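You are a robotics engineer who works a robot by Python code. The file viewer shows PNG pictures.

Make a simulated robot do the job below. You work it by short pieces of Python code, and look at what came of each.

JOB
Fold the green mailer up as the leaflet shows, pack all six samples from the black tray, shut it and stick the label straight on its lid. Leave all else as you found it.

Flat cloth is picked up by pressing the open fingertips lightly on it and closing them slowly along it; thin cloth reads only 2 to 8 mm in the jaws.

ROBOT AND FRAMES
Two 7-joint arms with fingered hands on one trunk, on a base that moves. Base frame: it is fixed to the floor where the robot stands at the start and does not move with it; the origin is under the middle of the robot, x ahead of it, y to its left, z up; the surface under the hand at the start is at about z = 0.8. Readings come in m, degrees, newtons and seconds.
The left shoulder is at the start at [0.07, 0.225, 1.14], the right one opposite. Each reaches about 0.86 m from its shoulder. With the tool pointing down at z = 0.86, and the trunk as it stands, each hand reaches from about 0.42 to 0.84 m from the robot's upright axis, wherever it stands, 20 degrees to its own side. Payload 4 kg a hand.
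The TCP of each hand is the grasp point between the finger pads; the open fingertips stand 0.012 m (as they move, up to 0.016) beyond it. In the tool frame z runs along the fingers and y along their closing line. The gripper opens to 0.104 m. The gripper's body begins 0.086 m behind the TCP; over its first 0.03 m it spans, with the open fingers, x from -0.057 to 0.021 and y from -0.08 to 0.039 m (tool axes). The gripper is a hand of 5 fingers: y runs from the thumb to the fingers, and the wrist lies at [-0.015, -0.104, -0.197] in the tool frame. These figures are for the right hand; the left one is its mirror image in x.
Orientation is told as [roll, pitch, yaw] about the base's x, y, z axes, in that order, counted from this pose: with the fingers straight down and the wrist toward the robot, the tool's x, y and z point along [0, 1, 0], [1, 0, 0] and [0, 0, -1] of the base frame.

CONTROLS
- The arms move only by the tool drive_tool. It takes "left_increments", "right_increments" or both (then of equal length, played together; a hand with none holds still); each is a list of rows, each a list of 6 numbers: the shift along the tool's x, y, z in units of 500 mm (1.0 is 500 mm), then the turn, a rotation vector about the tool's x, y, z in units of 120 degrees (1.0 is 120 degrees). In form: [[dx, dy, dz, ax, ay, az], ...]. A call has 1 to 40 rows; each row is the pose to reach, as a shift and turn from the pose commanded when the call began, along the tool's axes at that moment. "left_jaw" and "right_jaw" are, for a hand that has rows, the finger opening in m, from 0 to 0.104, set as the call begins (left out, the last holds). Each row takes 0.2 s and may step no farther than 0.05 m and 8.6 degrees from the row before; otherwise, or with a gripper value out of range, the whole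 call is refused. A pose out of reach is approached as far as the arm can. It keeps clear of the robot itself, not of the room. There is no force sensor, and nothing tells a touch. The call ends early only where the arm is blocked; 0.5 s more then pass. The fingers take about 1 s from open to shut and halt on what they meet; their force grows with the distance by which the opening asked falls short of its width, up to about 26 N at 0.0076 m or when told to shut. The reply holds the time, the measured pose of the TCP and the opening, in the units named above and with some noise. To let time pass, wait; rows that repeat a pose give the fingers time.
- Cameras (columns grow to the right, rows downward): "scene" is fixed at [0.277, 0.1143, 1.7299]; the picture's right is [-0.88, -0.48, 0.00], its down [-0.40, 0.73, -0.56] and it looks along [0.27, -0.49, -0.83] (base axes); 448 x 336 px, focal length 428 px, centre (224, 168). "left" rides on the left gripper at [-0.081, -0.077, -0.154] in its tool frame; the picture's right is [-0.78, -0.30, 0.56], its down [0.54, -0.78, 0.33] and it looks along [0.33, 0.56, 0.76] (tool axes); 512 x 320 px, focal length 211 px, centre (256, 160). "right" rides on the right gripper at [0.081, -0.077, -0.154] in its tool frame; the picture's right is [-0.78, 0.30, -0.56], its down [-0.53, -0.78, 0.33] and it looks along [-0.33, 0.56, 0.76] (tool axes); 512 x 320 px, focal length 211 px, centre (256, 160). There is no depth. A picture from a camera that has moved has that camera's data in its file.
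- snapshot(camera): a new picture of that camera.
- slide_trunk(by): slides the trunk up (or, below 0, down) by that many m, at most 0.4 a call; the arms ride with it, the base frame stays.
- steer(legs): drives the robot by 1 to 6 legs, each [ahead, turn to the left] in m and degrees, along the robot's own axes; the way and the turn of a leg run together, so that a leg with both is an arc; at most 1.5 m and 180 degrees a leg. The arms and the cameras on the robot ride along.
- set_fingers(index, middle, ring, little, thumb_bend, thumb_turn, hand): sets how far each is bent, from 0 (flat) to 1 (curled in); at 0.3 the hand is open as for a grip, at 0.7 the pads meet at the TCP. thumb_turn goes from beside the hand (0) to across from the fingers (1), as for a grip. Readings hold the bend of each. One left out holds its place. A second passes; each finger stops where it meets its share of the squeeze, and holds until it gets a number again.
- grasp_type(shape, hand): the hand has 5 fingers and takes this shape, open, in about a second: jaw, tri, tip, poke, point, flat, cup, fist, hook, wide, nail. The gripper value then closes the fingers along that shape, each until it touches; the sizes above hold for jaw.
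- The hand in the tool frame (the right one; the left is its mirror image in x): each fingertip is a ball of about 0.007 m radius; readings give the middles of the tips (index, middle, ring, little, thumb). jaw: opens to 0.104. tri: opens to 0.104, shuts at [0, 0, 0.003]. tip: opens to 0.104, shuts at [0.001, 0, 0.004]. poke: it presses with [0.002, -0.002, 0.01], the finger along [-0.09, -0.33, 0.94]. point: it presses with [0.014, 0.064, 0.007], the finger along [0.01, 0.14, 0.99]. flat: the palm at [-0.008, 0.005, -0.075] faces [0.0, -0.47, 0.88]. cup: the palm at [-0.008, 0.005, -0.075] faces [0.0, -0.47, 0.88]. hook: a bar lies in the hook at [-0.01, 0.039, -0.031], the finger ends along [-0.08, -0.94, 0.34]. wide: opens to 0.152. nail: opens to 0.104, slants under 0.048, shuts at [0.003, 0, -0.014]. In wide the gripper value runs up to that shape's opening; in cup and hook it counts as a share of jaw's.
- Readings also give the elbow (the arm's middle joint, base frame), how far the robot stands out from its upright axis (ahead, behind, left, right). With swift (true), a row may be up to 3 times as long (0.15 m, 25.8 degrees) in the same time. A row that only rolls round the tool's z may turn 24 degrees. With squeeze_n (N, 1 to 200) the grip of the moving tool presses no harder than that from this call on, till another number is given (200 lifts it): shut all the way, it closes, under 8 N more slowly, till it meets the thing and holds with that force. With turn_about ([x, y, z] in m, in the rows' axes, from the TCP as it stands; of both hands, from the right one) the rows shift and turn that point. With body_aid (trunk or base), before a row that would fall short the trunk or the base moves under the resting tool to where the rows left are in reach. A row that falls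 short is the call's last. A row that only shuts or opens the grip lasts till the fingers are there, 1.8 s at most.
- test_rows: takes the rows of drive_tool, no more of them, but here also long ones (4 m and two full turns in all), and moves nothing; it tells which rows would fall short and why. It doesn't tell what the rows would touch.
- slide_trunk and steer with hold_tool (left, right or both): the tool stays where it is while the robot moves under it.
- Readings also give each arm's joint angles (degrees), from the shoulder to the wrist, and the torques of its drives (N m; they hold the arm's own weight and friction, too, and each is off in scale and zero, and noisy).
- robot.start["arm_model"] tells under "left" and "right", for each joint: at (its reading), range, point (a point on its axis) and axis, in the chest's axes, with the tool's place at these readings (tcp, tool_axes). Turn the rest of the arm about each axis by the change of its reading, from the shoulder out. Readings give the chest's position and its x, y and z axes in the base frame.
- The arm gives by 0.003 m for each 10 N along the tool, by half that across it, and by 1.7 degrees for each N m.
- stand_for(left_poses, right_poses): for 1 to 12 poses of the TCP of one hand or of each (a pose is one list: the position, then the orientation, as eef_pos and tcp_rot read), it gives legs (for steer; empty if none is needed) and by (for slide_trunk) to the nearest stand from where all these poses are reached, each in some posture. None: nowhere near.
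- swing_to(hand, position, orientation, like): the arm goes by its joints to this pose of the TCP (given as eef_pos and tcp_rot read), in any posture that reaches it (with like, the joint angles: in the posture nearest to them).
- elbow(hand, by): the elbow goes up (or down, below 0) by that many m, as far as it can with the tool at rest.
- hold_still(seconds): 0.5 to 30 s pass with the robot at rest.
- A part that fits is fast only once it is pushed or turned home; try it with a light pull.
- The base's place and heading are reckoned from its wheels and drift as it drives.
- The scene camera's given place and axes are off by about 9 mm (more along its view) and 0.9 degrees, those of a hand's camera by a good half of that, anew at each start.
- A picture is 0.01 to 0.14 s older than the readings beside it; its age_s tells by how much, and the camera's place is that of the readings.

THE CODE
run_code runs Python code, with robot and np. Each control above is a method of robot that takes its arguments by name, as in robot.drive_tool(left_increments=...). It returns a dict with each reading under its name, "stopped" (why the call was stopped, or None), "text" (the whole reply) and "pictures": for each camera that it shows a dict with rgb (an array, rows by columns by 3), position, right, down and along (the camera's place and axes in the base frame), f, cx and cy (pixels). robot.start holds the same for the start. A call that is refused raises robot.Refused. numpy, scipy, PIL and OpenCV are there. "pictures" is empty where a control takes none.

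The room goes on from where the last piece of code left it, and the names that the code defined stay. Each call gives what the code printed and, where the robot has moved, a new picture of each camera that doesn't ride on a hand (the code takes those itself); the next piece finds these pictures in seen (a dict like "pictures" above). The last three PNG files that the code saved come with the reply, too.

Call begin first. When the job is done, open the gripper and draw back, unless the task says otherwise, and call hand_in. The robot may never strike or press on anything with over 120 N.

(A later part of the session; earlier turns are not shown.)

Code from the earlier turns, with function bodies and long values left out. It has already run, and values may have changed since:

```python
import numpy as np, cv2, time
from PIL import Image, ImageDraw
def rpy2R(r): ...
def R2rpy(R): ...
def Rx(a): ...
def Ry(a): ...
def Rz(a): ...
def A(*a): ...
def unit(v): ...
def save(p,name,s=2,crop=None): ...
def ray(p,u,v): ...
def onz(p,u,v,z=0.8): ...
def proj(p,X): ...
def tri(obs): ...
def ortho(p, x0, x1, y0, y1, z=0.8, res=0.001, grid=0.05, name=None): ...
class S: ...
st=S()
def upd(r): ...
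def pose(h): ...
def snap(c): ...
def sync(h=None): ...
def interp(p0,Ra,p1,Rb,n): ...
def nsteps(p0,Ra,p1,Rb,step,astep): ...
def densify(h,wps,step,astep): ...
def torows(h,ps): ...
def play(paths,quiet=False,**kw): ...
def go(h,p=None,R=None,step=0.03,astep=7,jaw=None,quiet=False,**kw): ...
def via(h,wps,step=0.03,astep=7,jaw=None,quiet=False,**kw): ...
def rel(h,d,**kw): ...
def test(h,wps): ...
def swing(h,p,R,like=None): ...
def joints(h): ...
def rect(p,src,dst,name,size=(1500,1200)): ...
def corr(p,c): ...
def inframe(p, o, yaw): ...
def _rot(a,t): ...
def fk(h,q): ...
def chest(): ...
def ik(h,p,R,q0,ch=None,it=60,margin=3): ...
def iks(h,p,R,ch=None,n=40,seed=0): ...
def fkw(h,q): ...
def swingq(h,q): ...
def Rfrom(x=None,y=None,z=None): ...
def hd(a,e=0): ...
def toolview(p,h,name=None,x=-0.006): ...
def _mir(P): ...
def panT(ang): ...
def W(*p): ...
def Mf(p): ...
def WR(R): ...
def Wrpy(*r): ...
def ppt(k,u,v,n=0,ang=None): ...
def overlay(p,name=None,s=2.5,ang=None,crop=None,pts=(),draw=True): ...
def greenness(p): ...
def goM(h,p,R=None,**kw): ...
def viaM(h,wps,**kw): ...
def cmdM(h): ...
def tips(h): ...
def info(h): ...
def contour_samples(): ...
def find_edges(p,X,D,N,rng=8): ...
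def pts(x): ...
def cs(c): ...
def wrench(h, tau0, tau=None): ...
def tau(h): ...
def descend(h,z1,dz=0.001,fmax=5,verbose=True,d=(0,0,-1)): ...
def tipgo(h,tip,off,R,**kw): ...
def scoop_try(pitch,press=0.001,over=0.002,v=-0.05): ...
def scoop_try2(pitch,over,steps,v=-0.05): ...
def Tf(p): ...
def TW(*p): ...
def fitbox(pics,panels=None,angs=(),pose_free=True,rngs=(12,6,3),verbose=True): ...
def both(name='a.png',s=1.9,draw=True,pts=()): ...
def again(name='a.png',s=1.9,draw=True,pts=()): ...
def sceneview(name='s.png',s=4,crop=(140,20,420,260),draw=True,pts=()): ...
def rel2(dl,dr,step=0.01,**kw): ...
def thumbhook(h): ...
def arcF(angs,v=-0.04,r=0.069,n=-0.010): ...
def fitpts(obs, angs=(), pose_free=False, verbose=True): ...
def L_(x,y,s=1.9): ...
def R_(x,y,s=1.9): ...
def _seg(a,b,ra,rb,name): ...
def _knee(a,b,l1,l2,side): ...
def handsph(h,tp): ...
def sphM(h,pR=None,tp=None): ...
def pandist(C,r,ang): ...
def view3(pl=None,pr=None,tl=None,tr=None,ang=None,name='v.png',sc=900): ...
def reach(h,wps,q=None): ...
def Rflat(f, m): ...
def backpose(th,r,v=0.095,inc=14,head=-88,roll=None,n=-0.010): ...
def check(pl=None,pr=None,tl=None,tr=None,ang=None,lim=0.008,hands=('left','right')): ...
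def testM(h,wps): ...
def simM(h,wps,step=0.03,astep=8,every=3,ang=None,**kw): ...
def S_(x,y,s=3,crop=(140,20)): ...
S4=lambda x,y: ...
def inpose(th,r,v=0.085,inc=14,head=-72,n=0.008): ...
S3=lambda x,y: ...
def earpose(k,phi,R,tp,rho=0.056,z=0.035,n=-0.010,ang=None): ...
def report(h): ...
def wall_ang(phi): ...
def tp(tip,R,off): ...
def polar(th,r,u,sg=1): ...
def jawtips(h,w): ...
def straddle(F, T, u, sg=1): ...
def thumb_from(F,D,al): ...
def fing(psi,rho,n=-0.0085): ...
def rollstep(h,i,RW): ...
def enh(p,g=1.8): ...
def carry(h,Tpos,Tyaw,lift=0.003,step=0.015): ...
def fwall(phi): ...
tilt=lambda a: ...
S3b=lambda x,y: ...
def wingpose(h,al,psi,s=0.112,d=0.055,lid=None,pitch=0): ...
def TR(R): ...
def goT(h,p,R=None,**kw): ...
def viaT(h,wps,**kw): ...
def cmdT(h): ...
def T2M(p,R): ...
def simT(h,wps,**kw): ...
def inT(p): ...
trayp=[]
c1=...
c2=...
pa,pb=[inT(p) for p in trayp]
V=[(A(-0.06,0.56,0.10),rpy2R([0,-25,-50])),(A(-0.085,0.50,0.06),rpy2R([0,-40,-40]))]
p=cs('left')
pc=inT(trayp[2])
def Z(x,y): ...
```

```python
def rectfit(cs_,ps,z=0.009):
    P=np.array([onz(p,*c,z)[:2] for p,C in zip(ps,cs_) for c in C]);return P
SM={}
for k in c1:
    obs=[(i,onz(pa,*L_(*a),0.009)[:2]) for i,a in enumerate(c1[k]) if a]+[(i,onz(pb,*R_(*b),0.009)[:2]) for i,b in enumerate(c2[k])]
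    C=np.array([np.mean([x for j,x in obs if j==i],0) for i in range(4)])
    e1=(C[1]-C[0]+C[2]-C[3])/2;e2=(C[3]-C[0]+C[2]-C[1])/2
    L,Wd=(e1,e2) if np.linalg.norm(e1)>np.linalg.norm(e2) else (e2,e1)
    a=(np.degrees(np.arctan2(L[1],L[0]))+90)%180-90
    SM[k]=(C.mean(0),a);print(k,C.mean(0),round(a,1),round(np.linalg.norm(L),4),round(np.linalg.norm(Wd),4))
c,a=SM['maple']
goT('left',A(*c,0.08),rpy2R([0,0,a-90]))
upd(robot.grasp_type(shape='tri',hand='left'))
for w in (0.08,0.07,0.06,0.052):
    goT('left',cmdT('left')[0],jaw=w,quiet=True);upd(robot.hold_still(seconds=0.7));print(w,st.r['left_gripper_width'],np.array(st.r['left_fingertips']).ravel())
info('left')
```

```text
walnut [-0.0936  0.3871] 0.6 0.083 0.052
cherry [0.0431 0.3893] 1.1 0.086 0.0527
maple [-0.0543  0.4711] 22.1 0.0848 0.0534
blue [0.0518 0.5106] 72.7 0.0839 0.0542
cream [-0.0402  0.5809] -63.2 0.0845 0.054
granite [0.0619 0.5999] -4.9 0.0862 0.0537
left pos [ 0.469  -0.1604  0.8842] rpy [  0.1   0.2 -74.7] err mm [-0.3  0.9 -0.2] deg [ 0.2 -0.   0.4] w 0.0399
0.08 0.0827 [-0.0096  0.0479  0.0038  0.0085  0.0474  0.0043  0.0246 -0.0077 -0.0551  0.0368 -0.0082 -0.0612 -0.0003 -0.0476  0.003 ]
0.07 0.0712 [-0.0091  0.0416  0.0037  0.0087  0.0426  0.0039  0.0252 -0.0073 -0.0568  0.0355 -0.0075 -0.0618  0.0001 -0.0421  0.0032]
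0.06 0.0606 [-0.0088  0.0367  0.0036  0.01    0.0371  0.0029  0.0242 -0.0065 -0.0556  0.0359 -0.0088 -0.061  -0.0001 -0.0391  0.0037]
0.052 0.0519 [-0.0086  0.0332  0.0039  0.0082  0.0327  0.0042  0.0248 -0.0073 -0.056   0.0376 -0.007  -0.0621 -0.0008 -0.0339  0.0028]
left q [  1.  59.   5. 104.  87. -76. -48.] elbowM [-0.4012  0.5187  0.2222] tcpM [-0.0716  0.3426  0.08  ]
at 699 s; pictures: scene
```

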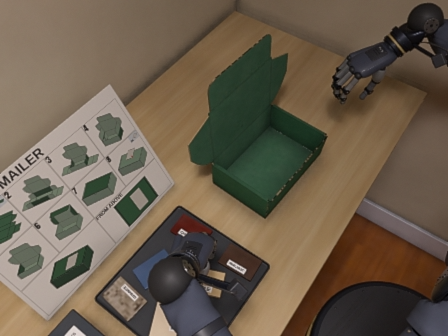

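```python
goT('left',A(*c,0.018),jaw=0.07,step=0.015)
log=descend('left',0.010,dz=0.001,fmax=4)
print(Tf(tips('left')))
p=cs('left');overlay(enh(p,1.4),'a.png',s=5,crop=(130,100,430,320),draw=False)
```

```text
left pos [ 0.4694 -0.1613  0.8211] rpy [  0.1   0.  -74.7] err mm [ 0.1 -0.  -1.3] deg [ 0.  -0.1  0.4] w 0.0678
[-71.1 341.9  17. ] [ 0.2 -0.1  0. ] [0. 0. 0.]
[-71.1 341.9  16. ] [ 0.   0.1 -0.2] [ 0.1 -0.2 -0.9]
[-71.1 341.9  15. ] [1.4 2.  0.1] [-0.2  0.  -0.8]
[-71.1 341.9  14. ] [-0.8  0.3 -0.9] [ 0.2 -0.4 -1.3]
[-71.1 341.9  13. ] [-0.8 -0.6 -0.3] [ 0.1 -0.4 -1.4]
[-71.1 341.9  12. ] [-0.3  0.9 -0.1] [ 0.   0.  -0.4]
[-71.1 341.9  11. ] [-0.2  0.8  0.6] [-0.1  0.2  1.7]
[-71.1 341.9  10. ] [-1.   0.5  0.4] [0.9 0.6 4.2]
[[-0.0477  0.4292  0.0072]
 [-0.0309  0.436   0.0073]
 [-0.0355  0.4881  0.0665]
 [-0.0236  0.4928  0.0727]
 [-0.0719  0.5112  0.0075]]
at 704 s; pictures: scene, a.png
```

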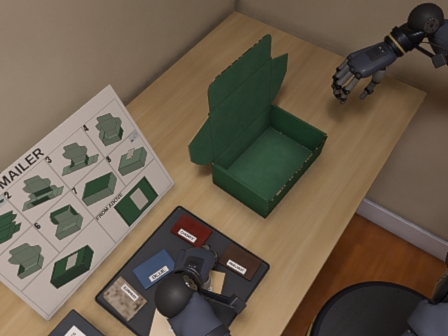

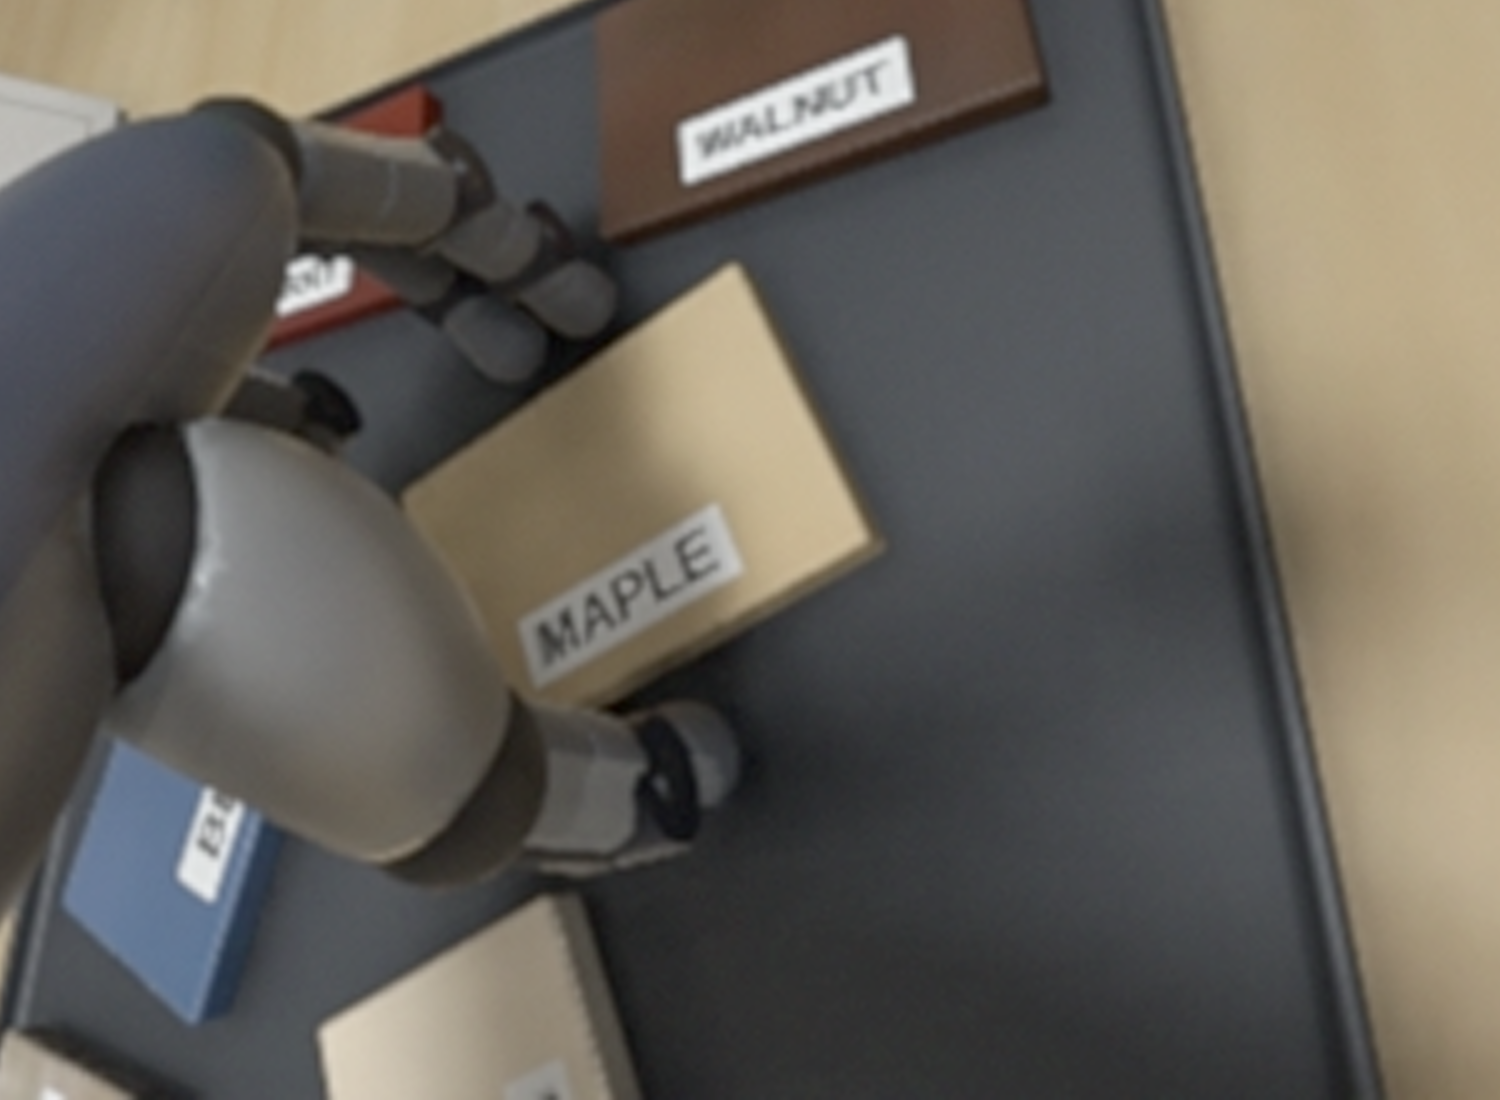

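```python
goT('left',A(*c,0.0113),quiet=True)
goT('left',A(*c,0.0113),jaw=0.0,squeeze_n=9);upd(robot.hold_still(seconds=0.6))
print(st.r['left_gripper_width'],Tf(tips('left'))[[0,1,4]])
goT('left',A(*c,0.045),step=0.008)
print(st.r['left_gripper_width'])
p=cs('left');overlay(enh(p,1.4),'a.png',s=5,crop=(130,100,430,320),draw=False)
```

```text
left pos [ 0.4683 -0.1606  0.8151] rpy [  0.1  -0.2 -74.7] err mm [-1.   0.7 -0.6] deg [-0.2 -0.1  0.4] w 0.0533
0.0499 [[-0.0506  0.4403  0.0067]
 [-0.0359  0.4457  0.0067]
 [-0.0676  0.5038  0.0076]]
left pos [ 0.4686 -0.1615  0.8484] rpy [  0.2   0.  -74.6] err mm [-0.7 -0.2 -1. ] deg [ 0.1 -0.2  0.5] w 0.0493
0.0493
at 708 s; pictures: scene, a.png
```

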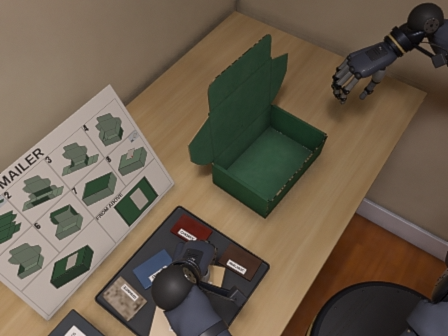

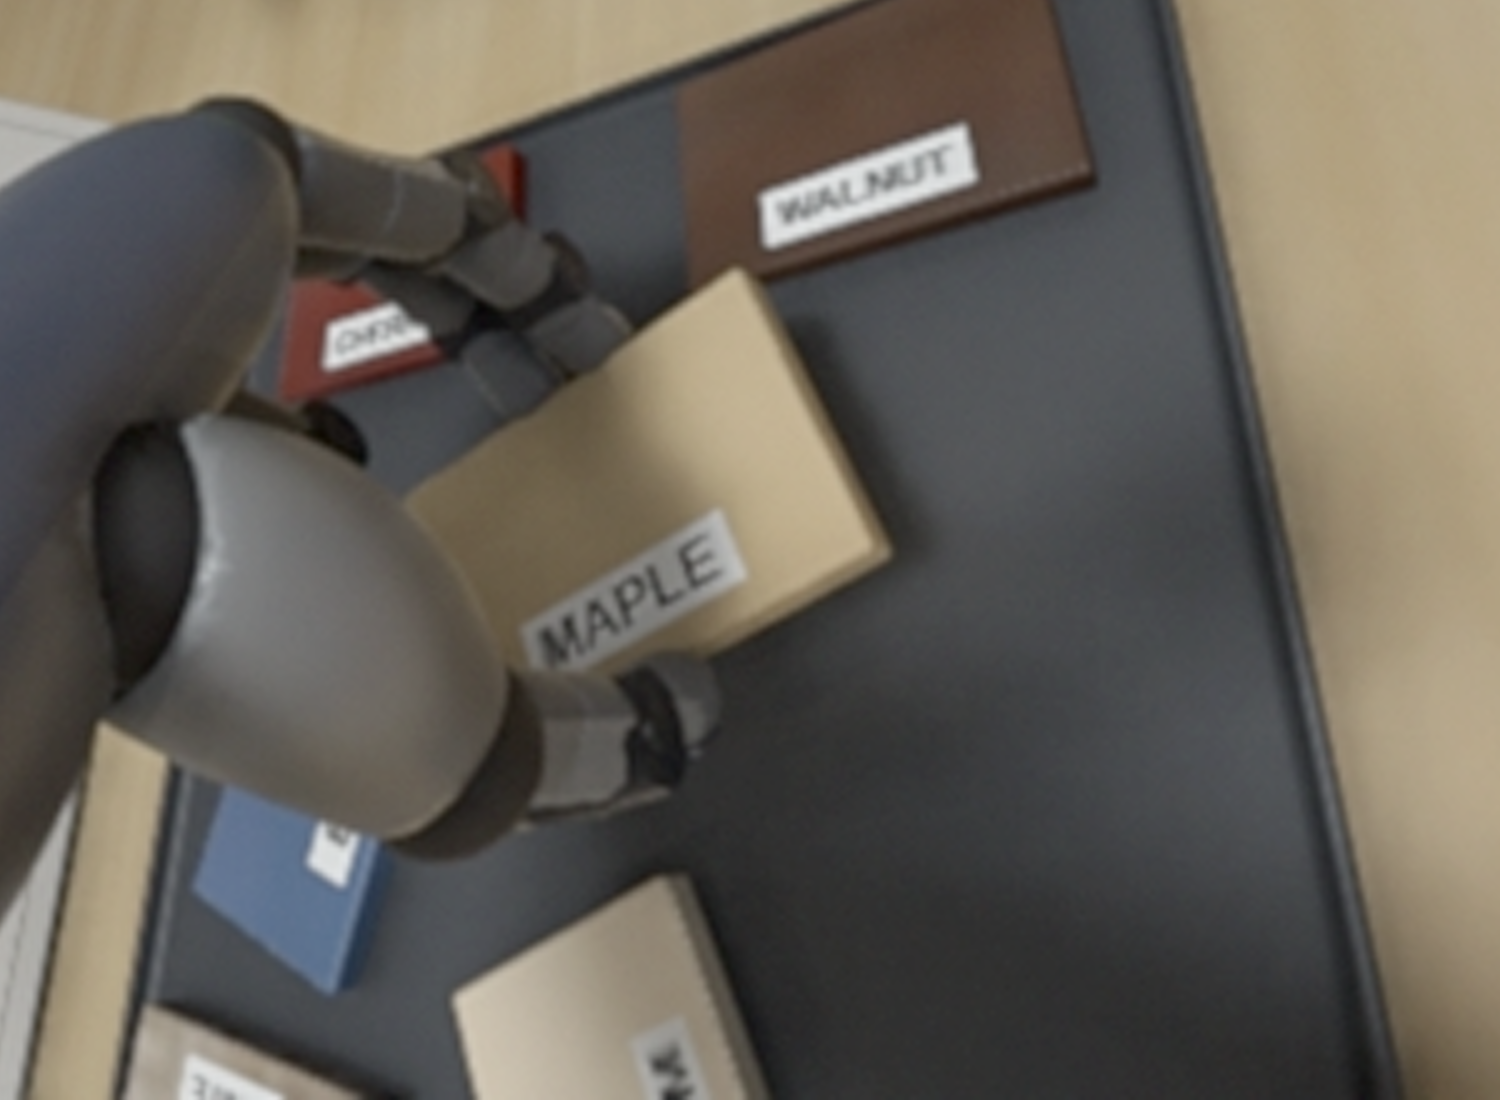

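```python
RP=rpy2R([0,0,-90])
def placeM(v,layer): return A(0.012,v,0.0105+0.008*layer)
pl_=placeM(-0.045,0)
p,R=cmdM('left')
wps=[(A(p[0],p[1],0.125),R),(A(-0.01,0.2,0.125),RP),(A(0.0,pl_[1],0.125),RP),(A(pl_[0],pl_[1],0.09),RP),(pl_,RP)]
simM('left',wps,every=3)
print(check(pl=(placeM(0.045,0),RP),hands=['left']))
print(st.r['left_gripper_width'])
viaM('left',wps[:3],step=0.02,astep=5)
both('a.png',draw=False)
```

```text
0 [  1.  58.   3. 103.  87. -76. -49.]  [-0.37  0.66  0.22] LR 449(m1,m1)
3 [ 13.  60.  -2. 104.  90. -81. -45.]  [-0.34  0.66  0.24] LR 415(m1,m1)
6 [ 31.  50. -18.  98.  87. -88. -50.]  [-0.28  0.61  0.22] LR 342(m1,m1)
9 [ 42.  39. -27.  92.  83. -92. -52.]  [-0.23  0.55  0.21] LR 270(m1,m1)
12 [ 46.  30. -33.  91.  77. -90. -45.]  [-0.2  0.5  0.2] LR 193(m1,m1)
15 [ 50.  20. -38.  86.  71. -87. -40.]  [-0.18  0.44  0.2 ] LR 122(m1,m1)
18 [ 52.  13. -42.  78.  67. -83. -40.]  [-0.18  0.4   0.21] LR 81(i1,m1)
21 [ 48.  12. -43.  71.  65. -76. -47.]  [-0.19  0.4   0.19] LR 109(palm,m2) | l-inR:m1+7,m2+7
22 [ 46.  11. -44.  68.  65. -74. -50.]  [-0.2   0.39  0.18] LR 122(palm,mT) | l-base:mT-1,iT-1,tT+0,m2+4 | l-inR:m1+7,m2+7 | l-table:mT+2
LR 193(i1,iT) | l-base:mT-1,iT-1,tT+0,m2+4 | l-table:mT+2
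0.0493
left pos [ 0.4705 -0.5534  0.9296] rpy [   0.2   -0.1 -100.1] err mm [1.5 1.3 0.2] deg [-0.1 -0.2  0.4] w 0.0493
at 713 s; pictures: scene, a.png
```

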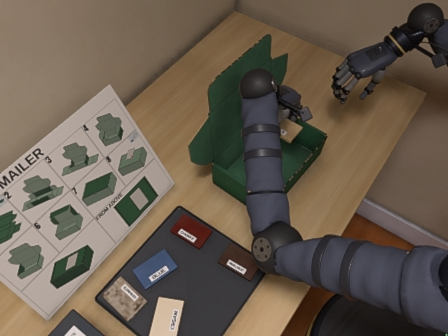

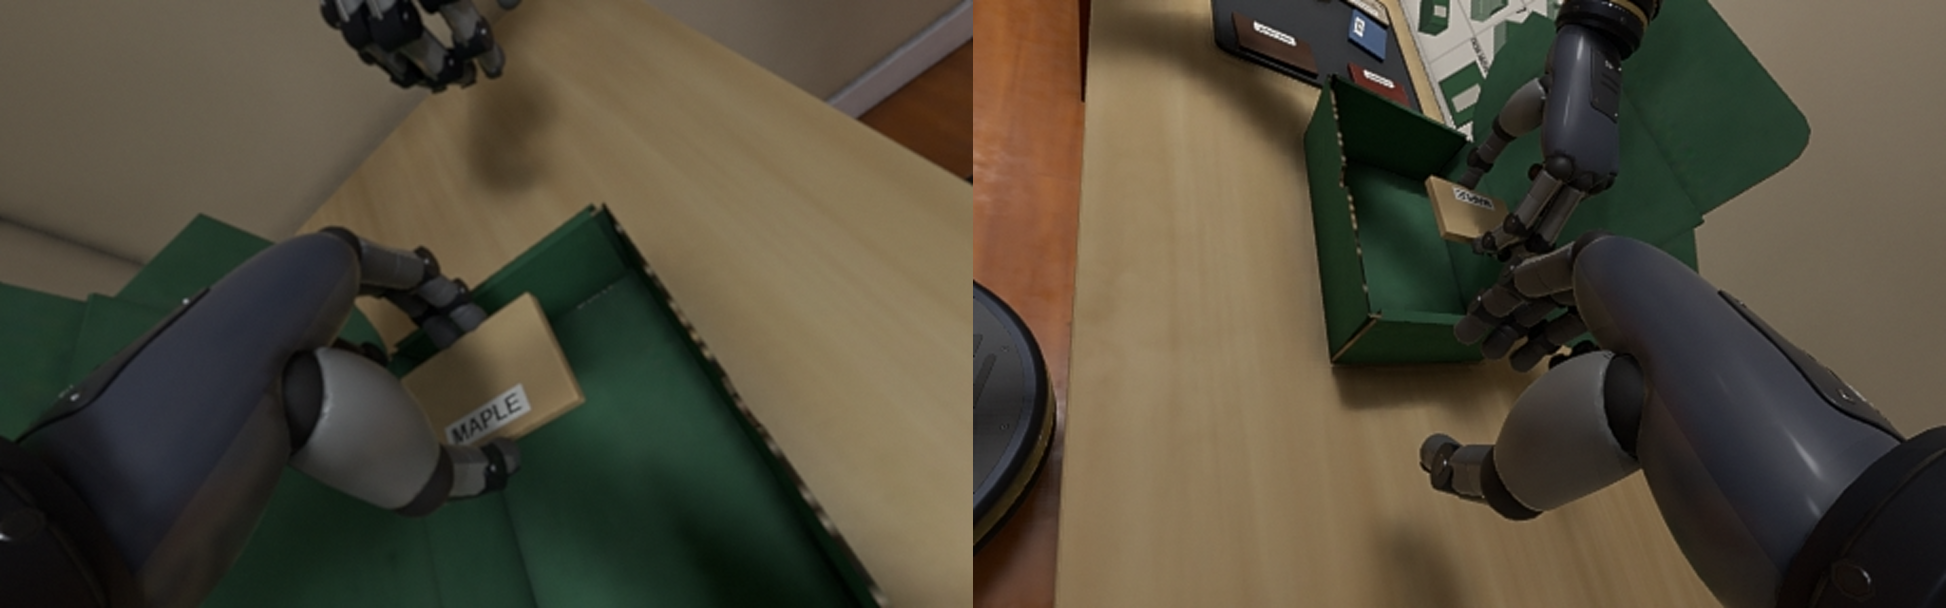

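```python
def putdown(v,layer,w=0.068,u=0.012):
    pl_=A(u,v,0.0105+0.008*layer)
    viaM('left',[(A(pl_[0],pl_[1],0.10),RP),(pl_+A(0,0,0.006),RP)],step=0.015,quiet=True)
    log=descend('left',0.009,dz=0.001,fmax=1.8,verbose=False)
    print('down at',np.round(cmdM('left')[0],4),np.round([l[2][2] for l in log],1),'w',st.r['left_gripper_width'])
    goM('left',cmdM('left')[0]+A(0,0,0.0007),jaw=w,quiet=True);upd(robot.hold_still(seconds=0.7))
    print('open',st.r['left_gripper_width'])
    viaM('left',[(pl_+A(0,0,0.02),RP),(A(0.0,v,0.125),RP)],step=0.02,quiet=True)
putdown(-0.044,0)
both('a.png',draw=False)
```

```text
down at [ 0.012  -0.044   0.0085] [ 0.   0.3 -0.2 -0.5 -0.4 -0.3  1.5  5.6] w 0.0493
open 0.0696
at 723 s; pictures: scene, a.png
```

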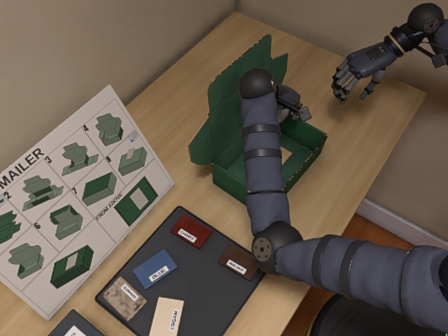

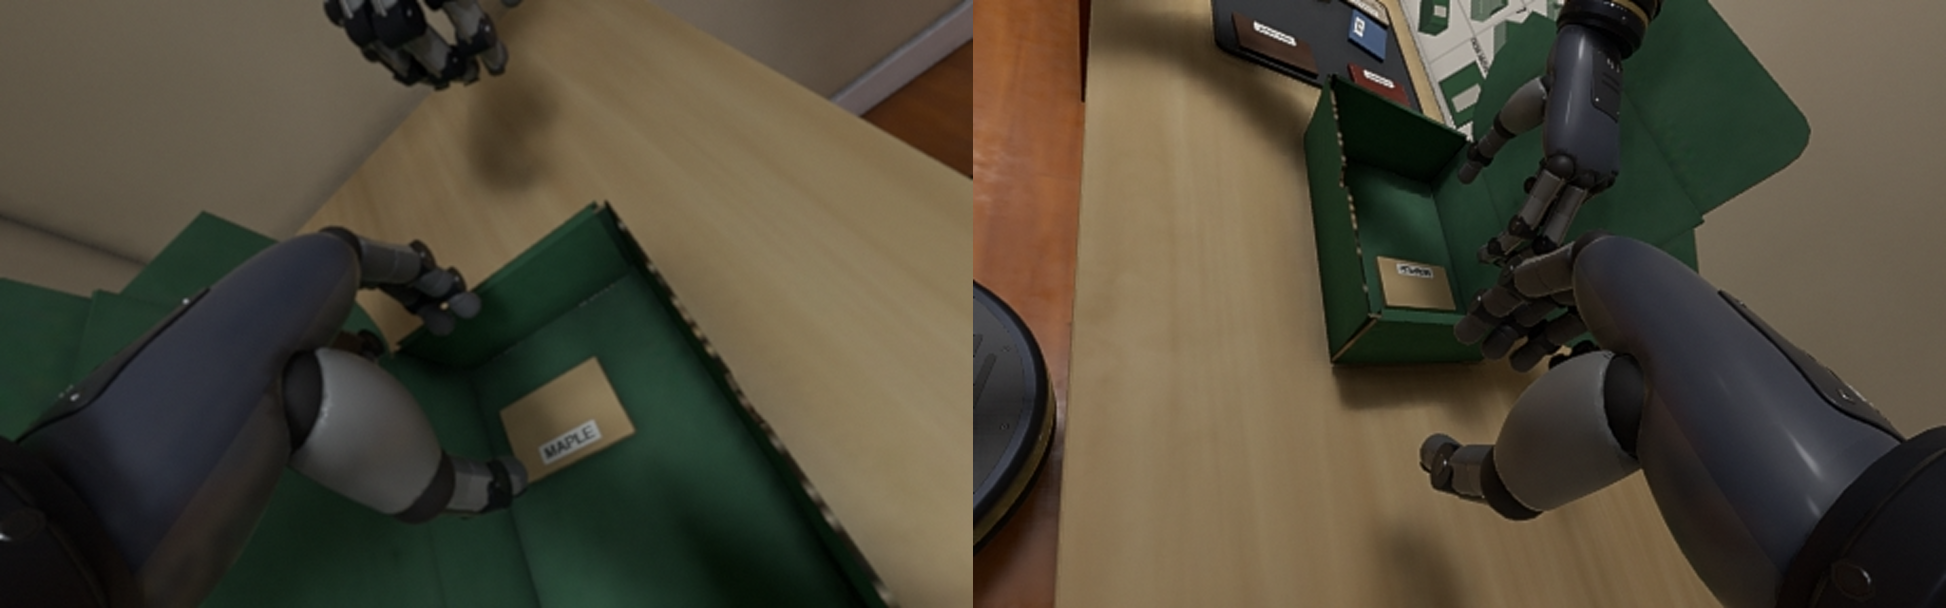

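```python
def back2tray(c,yaw,z=0.08):
    R=rpy2R([0,0,yaw])
    return [(A(-0.01,0.2,0.125),RP),T2M(A(c[0],min(c[1],0.45),0.125),rpy2R([0,0,(yaw-93)/2])),T2M(A(*c,z),R)]
for k,yaw in (('cream',26.8),('blue',-17.3)):
    c,a=SM[k];wps=back2tray(c,yaw)+[T2M(A(*c,0.0115),rpy2R([0,0,yaw]))]
    print(k);simM('left',wps,every=4);print(testM('left',wps))
```

```text
cream
0 [ 51.  17. -39.  84.  69. -87. -39.]  [-0.18  0.42  0.2 ] LR 98(m1,m1)
4 [ 46.  30. -32.  91.  76. -90. -45.]  [-0.2  0.5  0.2] LR 188(m1,m1)
8 [ 40.  42. -24.  91.  84. -93. -54.]  [-0.24  0.57  0.21] LR 290(m1,m1)
12 [ 22.  54. -12. 107.  78. -79. -28.]  [-0.31  0.63  0.22] LR 363(m1,m1)
16 [ -0.  62.   5. 119.  66. -70.   1.]  [-0.38  0.67  0.24] LR 434(cam,i1)
20 [-12.  57.  15. 121.  46. -73.  27.]  [-0.41  0.67  0.22] LR 439(cam,m1)
24 [-11.  52.  16. 118.  29. -83.  48.]  [-0.42  0.65  0.19] LR 466(cam,m1)
27 [-13.  47.  11. 112.  22. -73.  48.]  [-0.44  0.64  0.17] LR 465(cam,m1) | l-table:iT+3 | l-TRAY:i2-7
every row is in reach
blue
0 [ 51.  17. -39.  84.  69. -87. -39.]  [-0.18  0.42  0.2 ] LR 98(m1,m1)
4 [ 46.  30. -32.  91.  76. -90. -45.]  [-0.2  0.5  0.2] LR 188(m1,m1)
8 [ 40.  42. -24.  91.  84. -93. -54.]  [-0.24  0.57  0.21] LR 290(m1,m1)
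12 [ 32.  51. -15.  90.  79. -82. -39.]  [-0.27  0.61  0.22] LR 417(m1,m1)
16 [ 20.  56.  -8.  95.  66. -69. -13.]  [-0.32  0.64  0.22] LR 460(cam,m1)
20 [ 12.  53.  -7.  93.  53. -61.   1.]  [-0.34  0.64  0.2 ] LR 451(cam,m1) | l-TRAY:iT+7
21 [ 11.  51.  -8.  91.  52. -58.  -0.]  [-0.34  0.63  0.19] LR 452(cam,m1) | l-table:iT+3 | l-TRAY:i2-7
every row is in reach
at 723 s; pictures: scene
```

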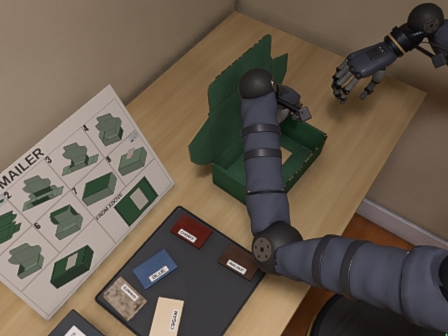

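```python
def grab(c,yaw,w=0.068,sq=9,z=0.0113):
    R=rpy2R([0,0,yaw])
    goT('left',A(*c,0.022),R,jaw=w,step=0.015,quiet=True);t0=tau('left')
    goT('left',A(*c,0.016),R,step=0.004,quiet=True);t1=tau('left')
    goT('left',A(*c,z),R,step=0.003,quiet=True);F=wrench('left',t1);print('F',np.round(F,1),np.round(wrench('left',t0,t1),1))
    p0=cs('left')
    if F[2]>6: print('touch too early');overlay(enh(p0,1.4),'a.png',s=5,crop=(130,100,430,320),draw=False);return False
    goT('left',A(*c,z),R,jaw=0.0,squeeze_n=sq,quiet=True);upd(robot.hold_still(seconds=0.6));w0=st.r['left_gripper_width']
    goT('left',A(*c,0.04),step=0.008,quiet=True);print('w',w0,st.r['left_gripper_width'])
    p1=cs('left');Image.fromarray(np.hstack([overlay(enh(p,1.4),s=3.2,crop=(130,100,430,320),draw=False) for p in (p0,p1)])).save('a.png')
    return st.r['left_gripper_width']>0.045
c,a=SM['cream'];viaM('left',back2tray(c,26.8),step=0.035,astep=8)
grab(c,26.8)
```

```text
left pos [ 0.4966 -0.0543  0.8839] rpy [-0.2  0.1 20.1] err mm [-0.5 -0.1 -0.5] deg [-0.2  0.   0.5] w 0.0689
F [0.1 0.2 2.1] [-0.1  0.1  0.3]
w 0.0518 0.0497
at 734 s; pictures: scene, a.png
```

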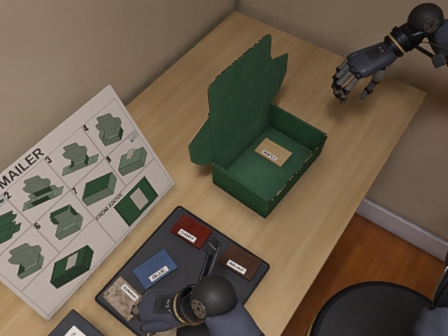

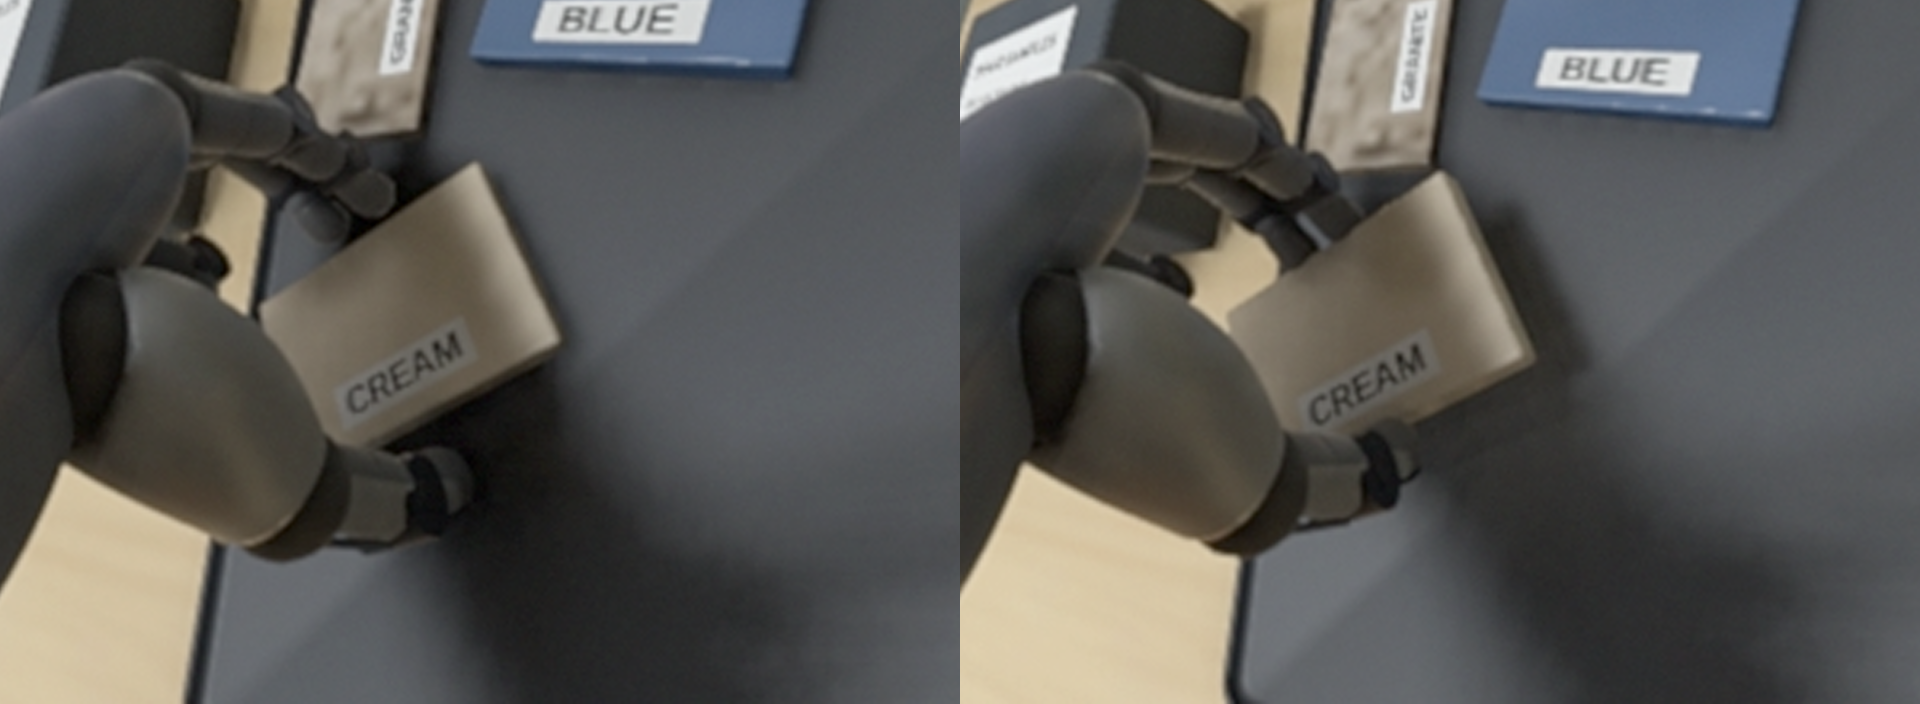

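```python
def tobox(v):
    p,R=cmdT('left');yaw=R2rpy(R)[2]
    wps=[T2M(A(p[0],p[1],0.07),R),T2M(A(min(p[0],0.0),min(p[1],0.45),0.125),rpy2R([0,0,(yaw-93)/2])),(A(-0.01,0.2,0.125),RP),(A(0.0,v,0.125),RP)]
    viaM('left',wps,step=0.022,astep=5,quiet=True);print('carried w',st.r['left_gripper_width'])
    return st.r['left_gripper_width']>0.045
if tobox(0.044):
    putdown(0.044,0); both('b.png',draw=False)
    c,a=SM['blue'];viaM('left',back2tray(c,-17.3),step=0.035,astep=8)
    grab(c,-17.3,w=0.066)
```

```text
carried w 0.0001
at 741 s; pictures: scene
```

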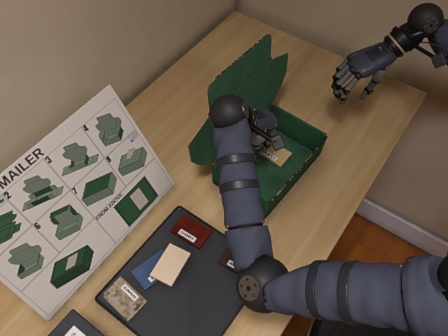

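```python
goM('left',cmdM('left')[0],jaw=0.068,quiet=True)
V=[(A(-0.01,0.2,0.125),RP),T2M(A(0.0,0.50,0.13),rpy2R([0,0,-60]))]
viaM('left',V,step=0.035);pa=inT(cs('left'))
goT('left',A(0.02,0.62,0.13),rpy2R([0,0,-60]));pb=inT(cs('left'));psT=inT(cs('scene'))
Image.fromarray(np.hstack([overlay(p,s=1.9,draw=False) for p in (pa,pb)])).save('a.png')
ims=[ortho(p,-0.18,0.15,0.32,0.68,z=0.012,res=0.00057,grid=0.05) for p in (pa,pb,psT)]
Image.fromarray(np.hstack(ims)).save('o.png')
```

```text
left pos [ 0.5263 -0.1385  0.9345] rpy [  0.3   0.  -67.1] err mm [-0.4  1.   0.1] deg [ 0.1 -0.3  0.1] w 0.0686
left pos [ 0.5598 -0.0214  0.9357] rpy [  0.3  -0.1 -67.2] err mm [-1.9  1.5  1.3] deg [ 0.  -0.3  0. ] w 0.0686
at 747 s; pictures: scene, a.png, o.png
```

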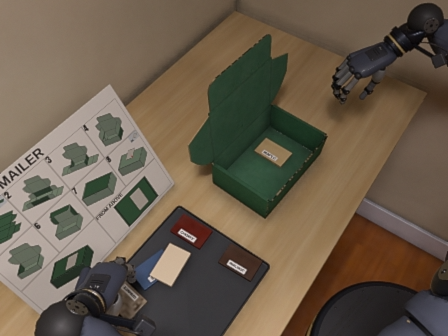

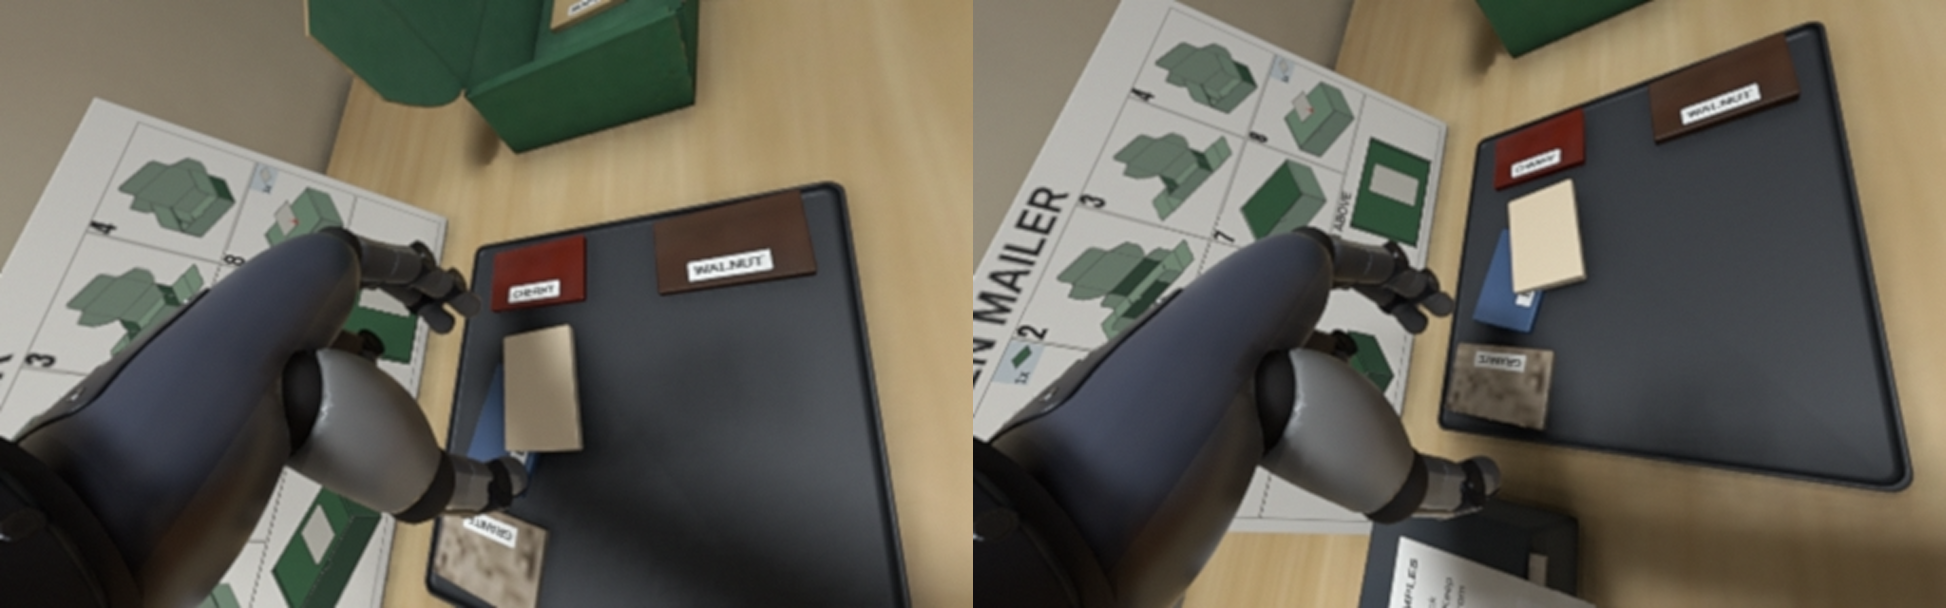

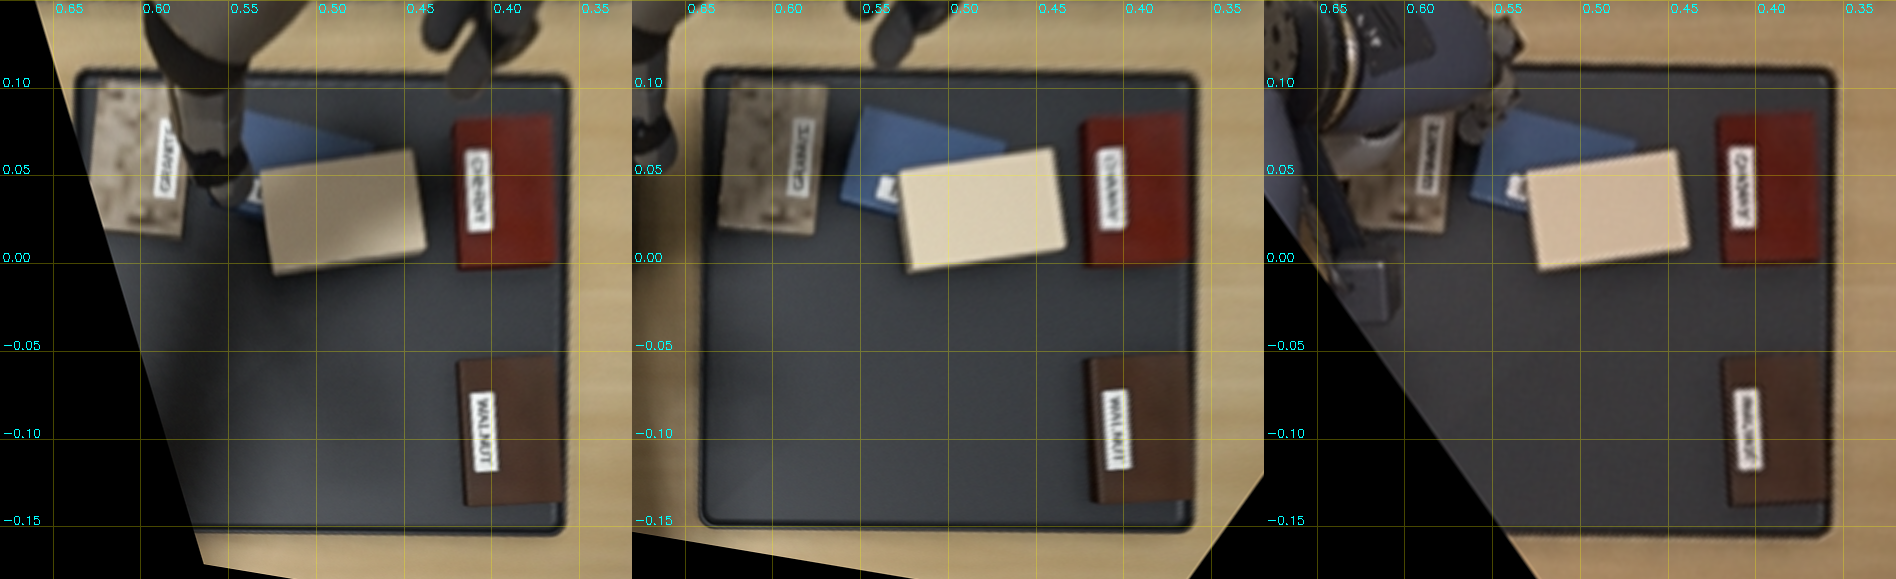

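```python
ca=[(504,338),(570,324),(580,450),(505,452)];cb=[(1507,203),(1570,179),(1585,277),(1514,289)]
X=np.array([tri([(pa,*L_(*a)),(pb,*R_(*b))])[0] for a,b in zip(ca,cb)]);print(X)
def rectof(C):
    C=np.array(C)[:,:2];e1=(C[1]-C[0]+C[2]-C[3])/2;e2=(C[3]-C[0]+C[2]-C[1])/2
    L,Wd=(e1,e2) if np.linalg.norm(e1)>np.linalg.norm(e2) else (e2,e1)
    a=(np.degrees(np.arctan2(L[1],L[0]))+90)%180-90;print(C.mean(0),round(a,1),round(np.linalg.norm(L),4),round(np.linalg.norm(Wd),4));return C.mean(0),a
for p,C,f in ((pa,ca,L_),(pb,cb,R_)): r_=rectof([onz(p,*f(*a),0.0165) for a in C])
SM['cream']=r_
print([onz(pb,*R_(*a),0.0085) for a in ((1505,229),(1474,318),(1530,329))])
print(SM['blue'])
```

```text
[[ 0.0606  0.4479  0.0207]
 [ 0.0059  0.4385  0.0185]
 [-0.0072  0.5246  0.0182]
 [ 0.043   0.5324  0.0289]]
[0.0278 0.4857] -82.0 0.087 0.0574
[0.029  0.4828] -80.5 0.0862 0.0568
[array([0.0686, 0.4649, 0.0085]), array([0.0906, 0.546 , 0.0085]), array([0.0378, 0.5582, 0.0085])]
(array([0.0518, 0.5106]), np.float64(72.70576860536329))
at 747 s; pictures: none, as the robot has not moved
```

```python
def zoom2(ps,name='a.png'): Image.fromarray(np.hstack([overlay(enh(p,1.4),s=6.4/len(ps) if len(ps)>1 else 5,crop=(130,100,430,320),draw=False) for p in ps])).save(name)
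def shut(sq=9):
    goT('left',cmdT('left')[0],jaw=0.0,squeeze_n=sq,quiet=True);upd(robot.hold_still(seconds=0.6));print('shut',st.r['left_gripper_width']);return st.r['left_gripper_width']
def opn(w=0.066):
    goT('left',cmdT('left')[0],jaw=w,quiet=True);upd(robot.hold_still(seconds=0.6))
def lower(c,yaw,z,w=None):
    R=rpy2R([0,0,yaw])
    goT('left',A(*c,z+0.012),R,jaw=w,step=0.015,quiet=True);t0=tau('left')
    goT('left',A(*c,z+0.005),R,step=0.004,quiet=True);t1=tau('left')
    goT('left',A(*c,z),R,step=0.003,quiet=True);F=wrench('left',t0);print('lower F',np.round(F,1),np.round(wrench('left',t0,t1),1));return F[2]
c=A(0.028,0.484)
goT('left',A(*c,0.07),rpy2R([0,0,8.8]),quiet=True)
lower(c,8.8,0.0195,w=0.068);p0=cs('left')
shut(7)
cb_=SM['blue'][0]
viaT('left',[(A(*c,0.024),None),(A(*cb_,0.024),rpy2R([0,0,-17.3])),(A(*cb_,0.0195),rpy2R([0,0,-17.3]))],step=0.008,astep=4,quiet=True)
print(st.r['left_gripper_width']);p1=cs('left')
opn(0.066);goT('left',A(*cb_,0.0152),step=0.003,quiet=True);p2=cs('left')
zoom2([p0,p1,p2])
```

```text
lower F [0.2 0.2 2. ] [ 0.4  0.2 -0.8]
shut 0.0507
0.0503
at 758 s; pictures: scene, a.png
```

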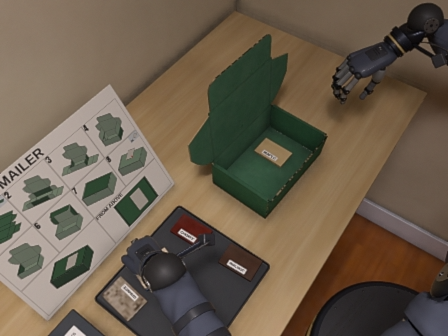

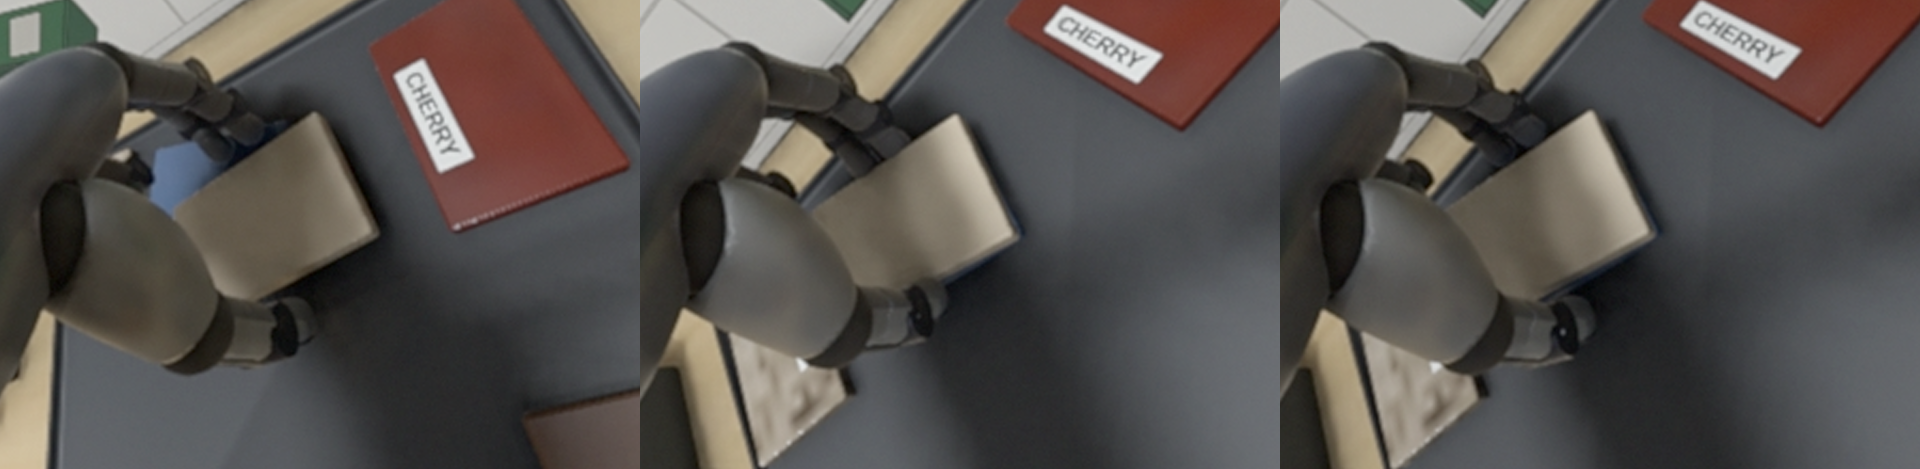

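```python
goT('left',A(*cb_,0.0158),quiet=True)
shut(9);p0=cs('left')
goT('left',A(*cb_,0.032),step=0.006,quiet=True);p1=cs('left');print(st.r['left_gripper_width'])
upd(robot.hold_still(seconds=5));p2=cs('left');print(st.r['left_gripper_width'])
zoom2([p0,p1,p2])
def corner_shift(p,q,box_=(230,140,320,240)):
    f=lambda p:np.float32(cv2.cvtColor(np.asarray(p['rgb']).astype(np.uint8),cv2.COLOR_RGB2GRAY))[box_[1]:box_[3],box_[0]:box_[2]]
    return cv2.phaseCorrelate(f(p),f(q))
print(corner_shift(p1,p2))
```

```text
shut 0.0493
0.0487
0.0491
((0.05086428886380645, -0.4287866318734075), 0.9781874258253309)
at 767 s; pictures: scene, a.png
```

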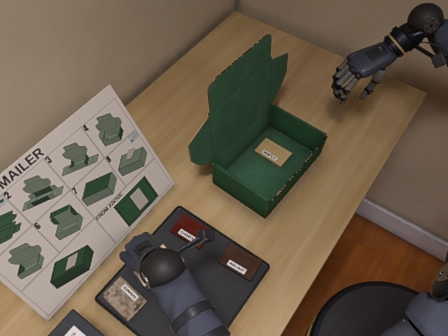

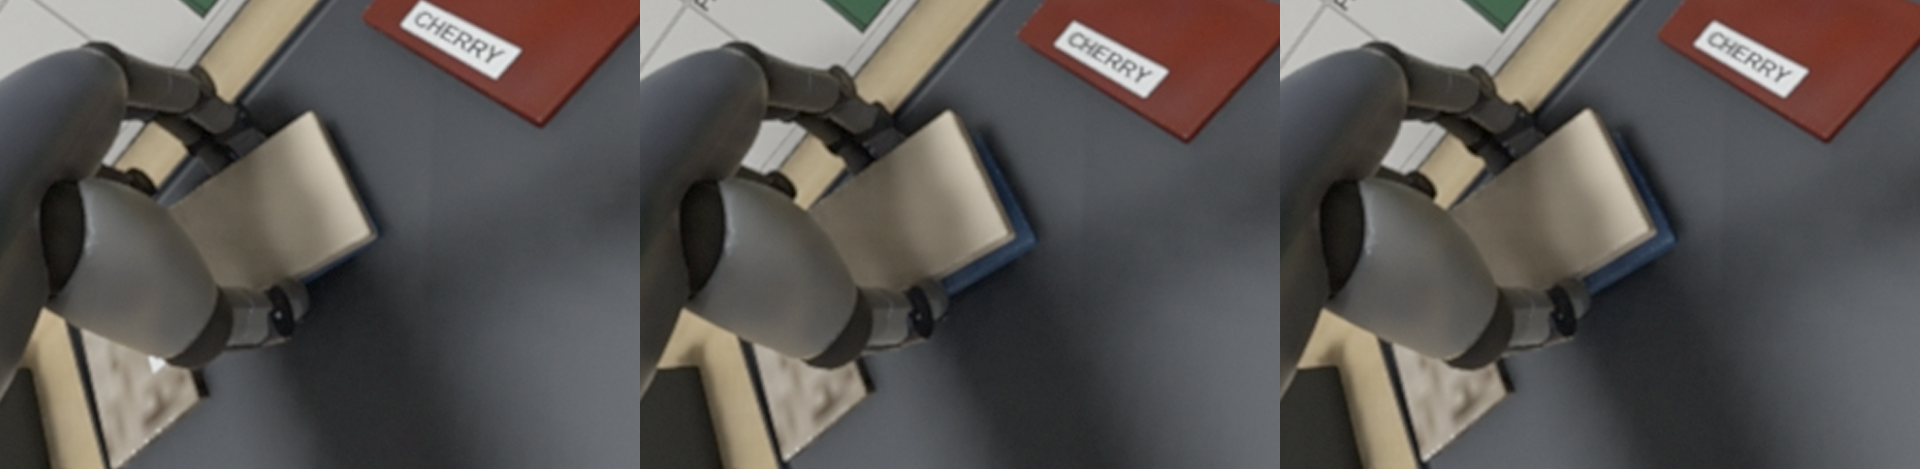

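```python
def tobox(v):
    p,R=cmdT('left');R2=rpy2R([0,0,-93.2])
    viaT('left',[(A(p[0],p[1],0.036),R),(A(-0.03,0.47,0.036),R2)],step=0.015,astep=5,quiet=True)
    w=st.r['left_gripper_width'];print('turned w',w)
    if w<0.045: return False
    viaM('left',[T2M(A(-0.03,0.41,0.05),R2),(A(-0.02,0.2,0.115),RP),(A(-0.005,0.09,0.115),RP),(A(0.0,v,0.11),RP)],step=0.02,astep=5,quiet=True);print('carried w',st.r['left_gripper_width'])
    return st.r['left_gripper_width']>0.045
def putdown(v,layer,w=0.068,u=0.012):
    pl_=A(u,v,max(0.0105,0.0075+0.008*layer))
    viaM('left',[(A(pl_[0],pl_[1],0.09),RP),(pl_+A(0,0,0.006),RP)],step=0.015,quiet=True)
    log=descend('left',0.009,dz=0.001,fmax=1.8,verbose=False)
    print('down at',np.round(cmdM('left')[0],4),np.round([l[2][2] for l in log],1),'w',st.r['left_gripper_width'])
    goM('left',cmdM('left')[0]+A(0,0,0.0007),jaw=w,quiet=True);upd(robot.hold_still(seconds=0.7))
    print('open',st.r['left_gripper_width'])
    viaM('left',[(pl_+A(0,0,0.02),RP),(A(0.0,v,0.125),RP)],step=0.02,quiet=True)
if tobox(-0.044):
    putdown(-0.044,1)
both('a.png',draw=False)
```

```text
turned w 0.0487
carried w 0.0487
down at [ 0.012  -0.044   0.0165] [ 0.   0.7 -0.4  0.1  2.4] w 0.0487
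open 0.0678
at 783 s; pictures: scene, a.png
```

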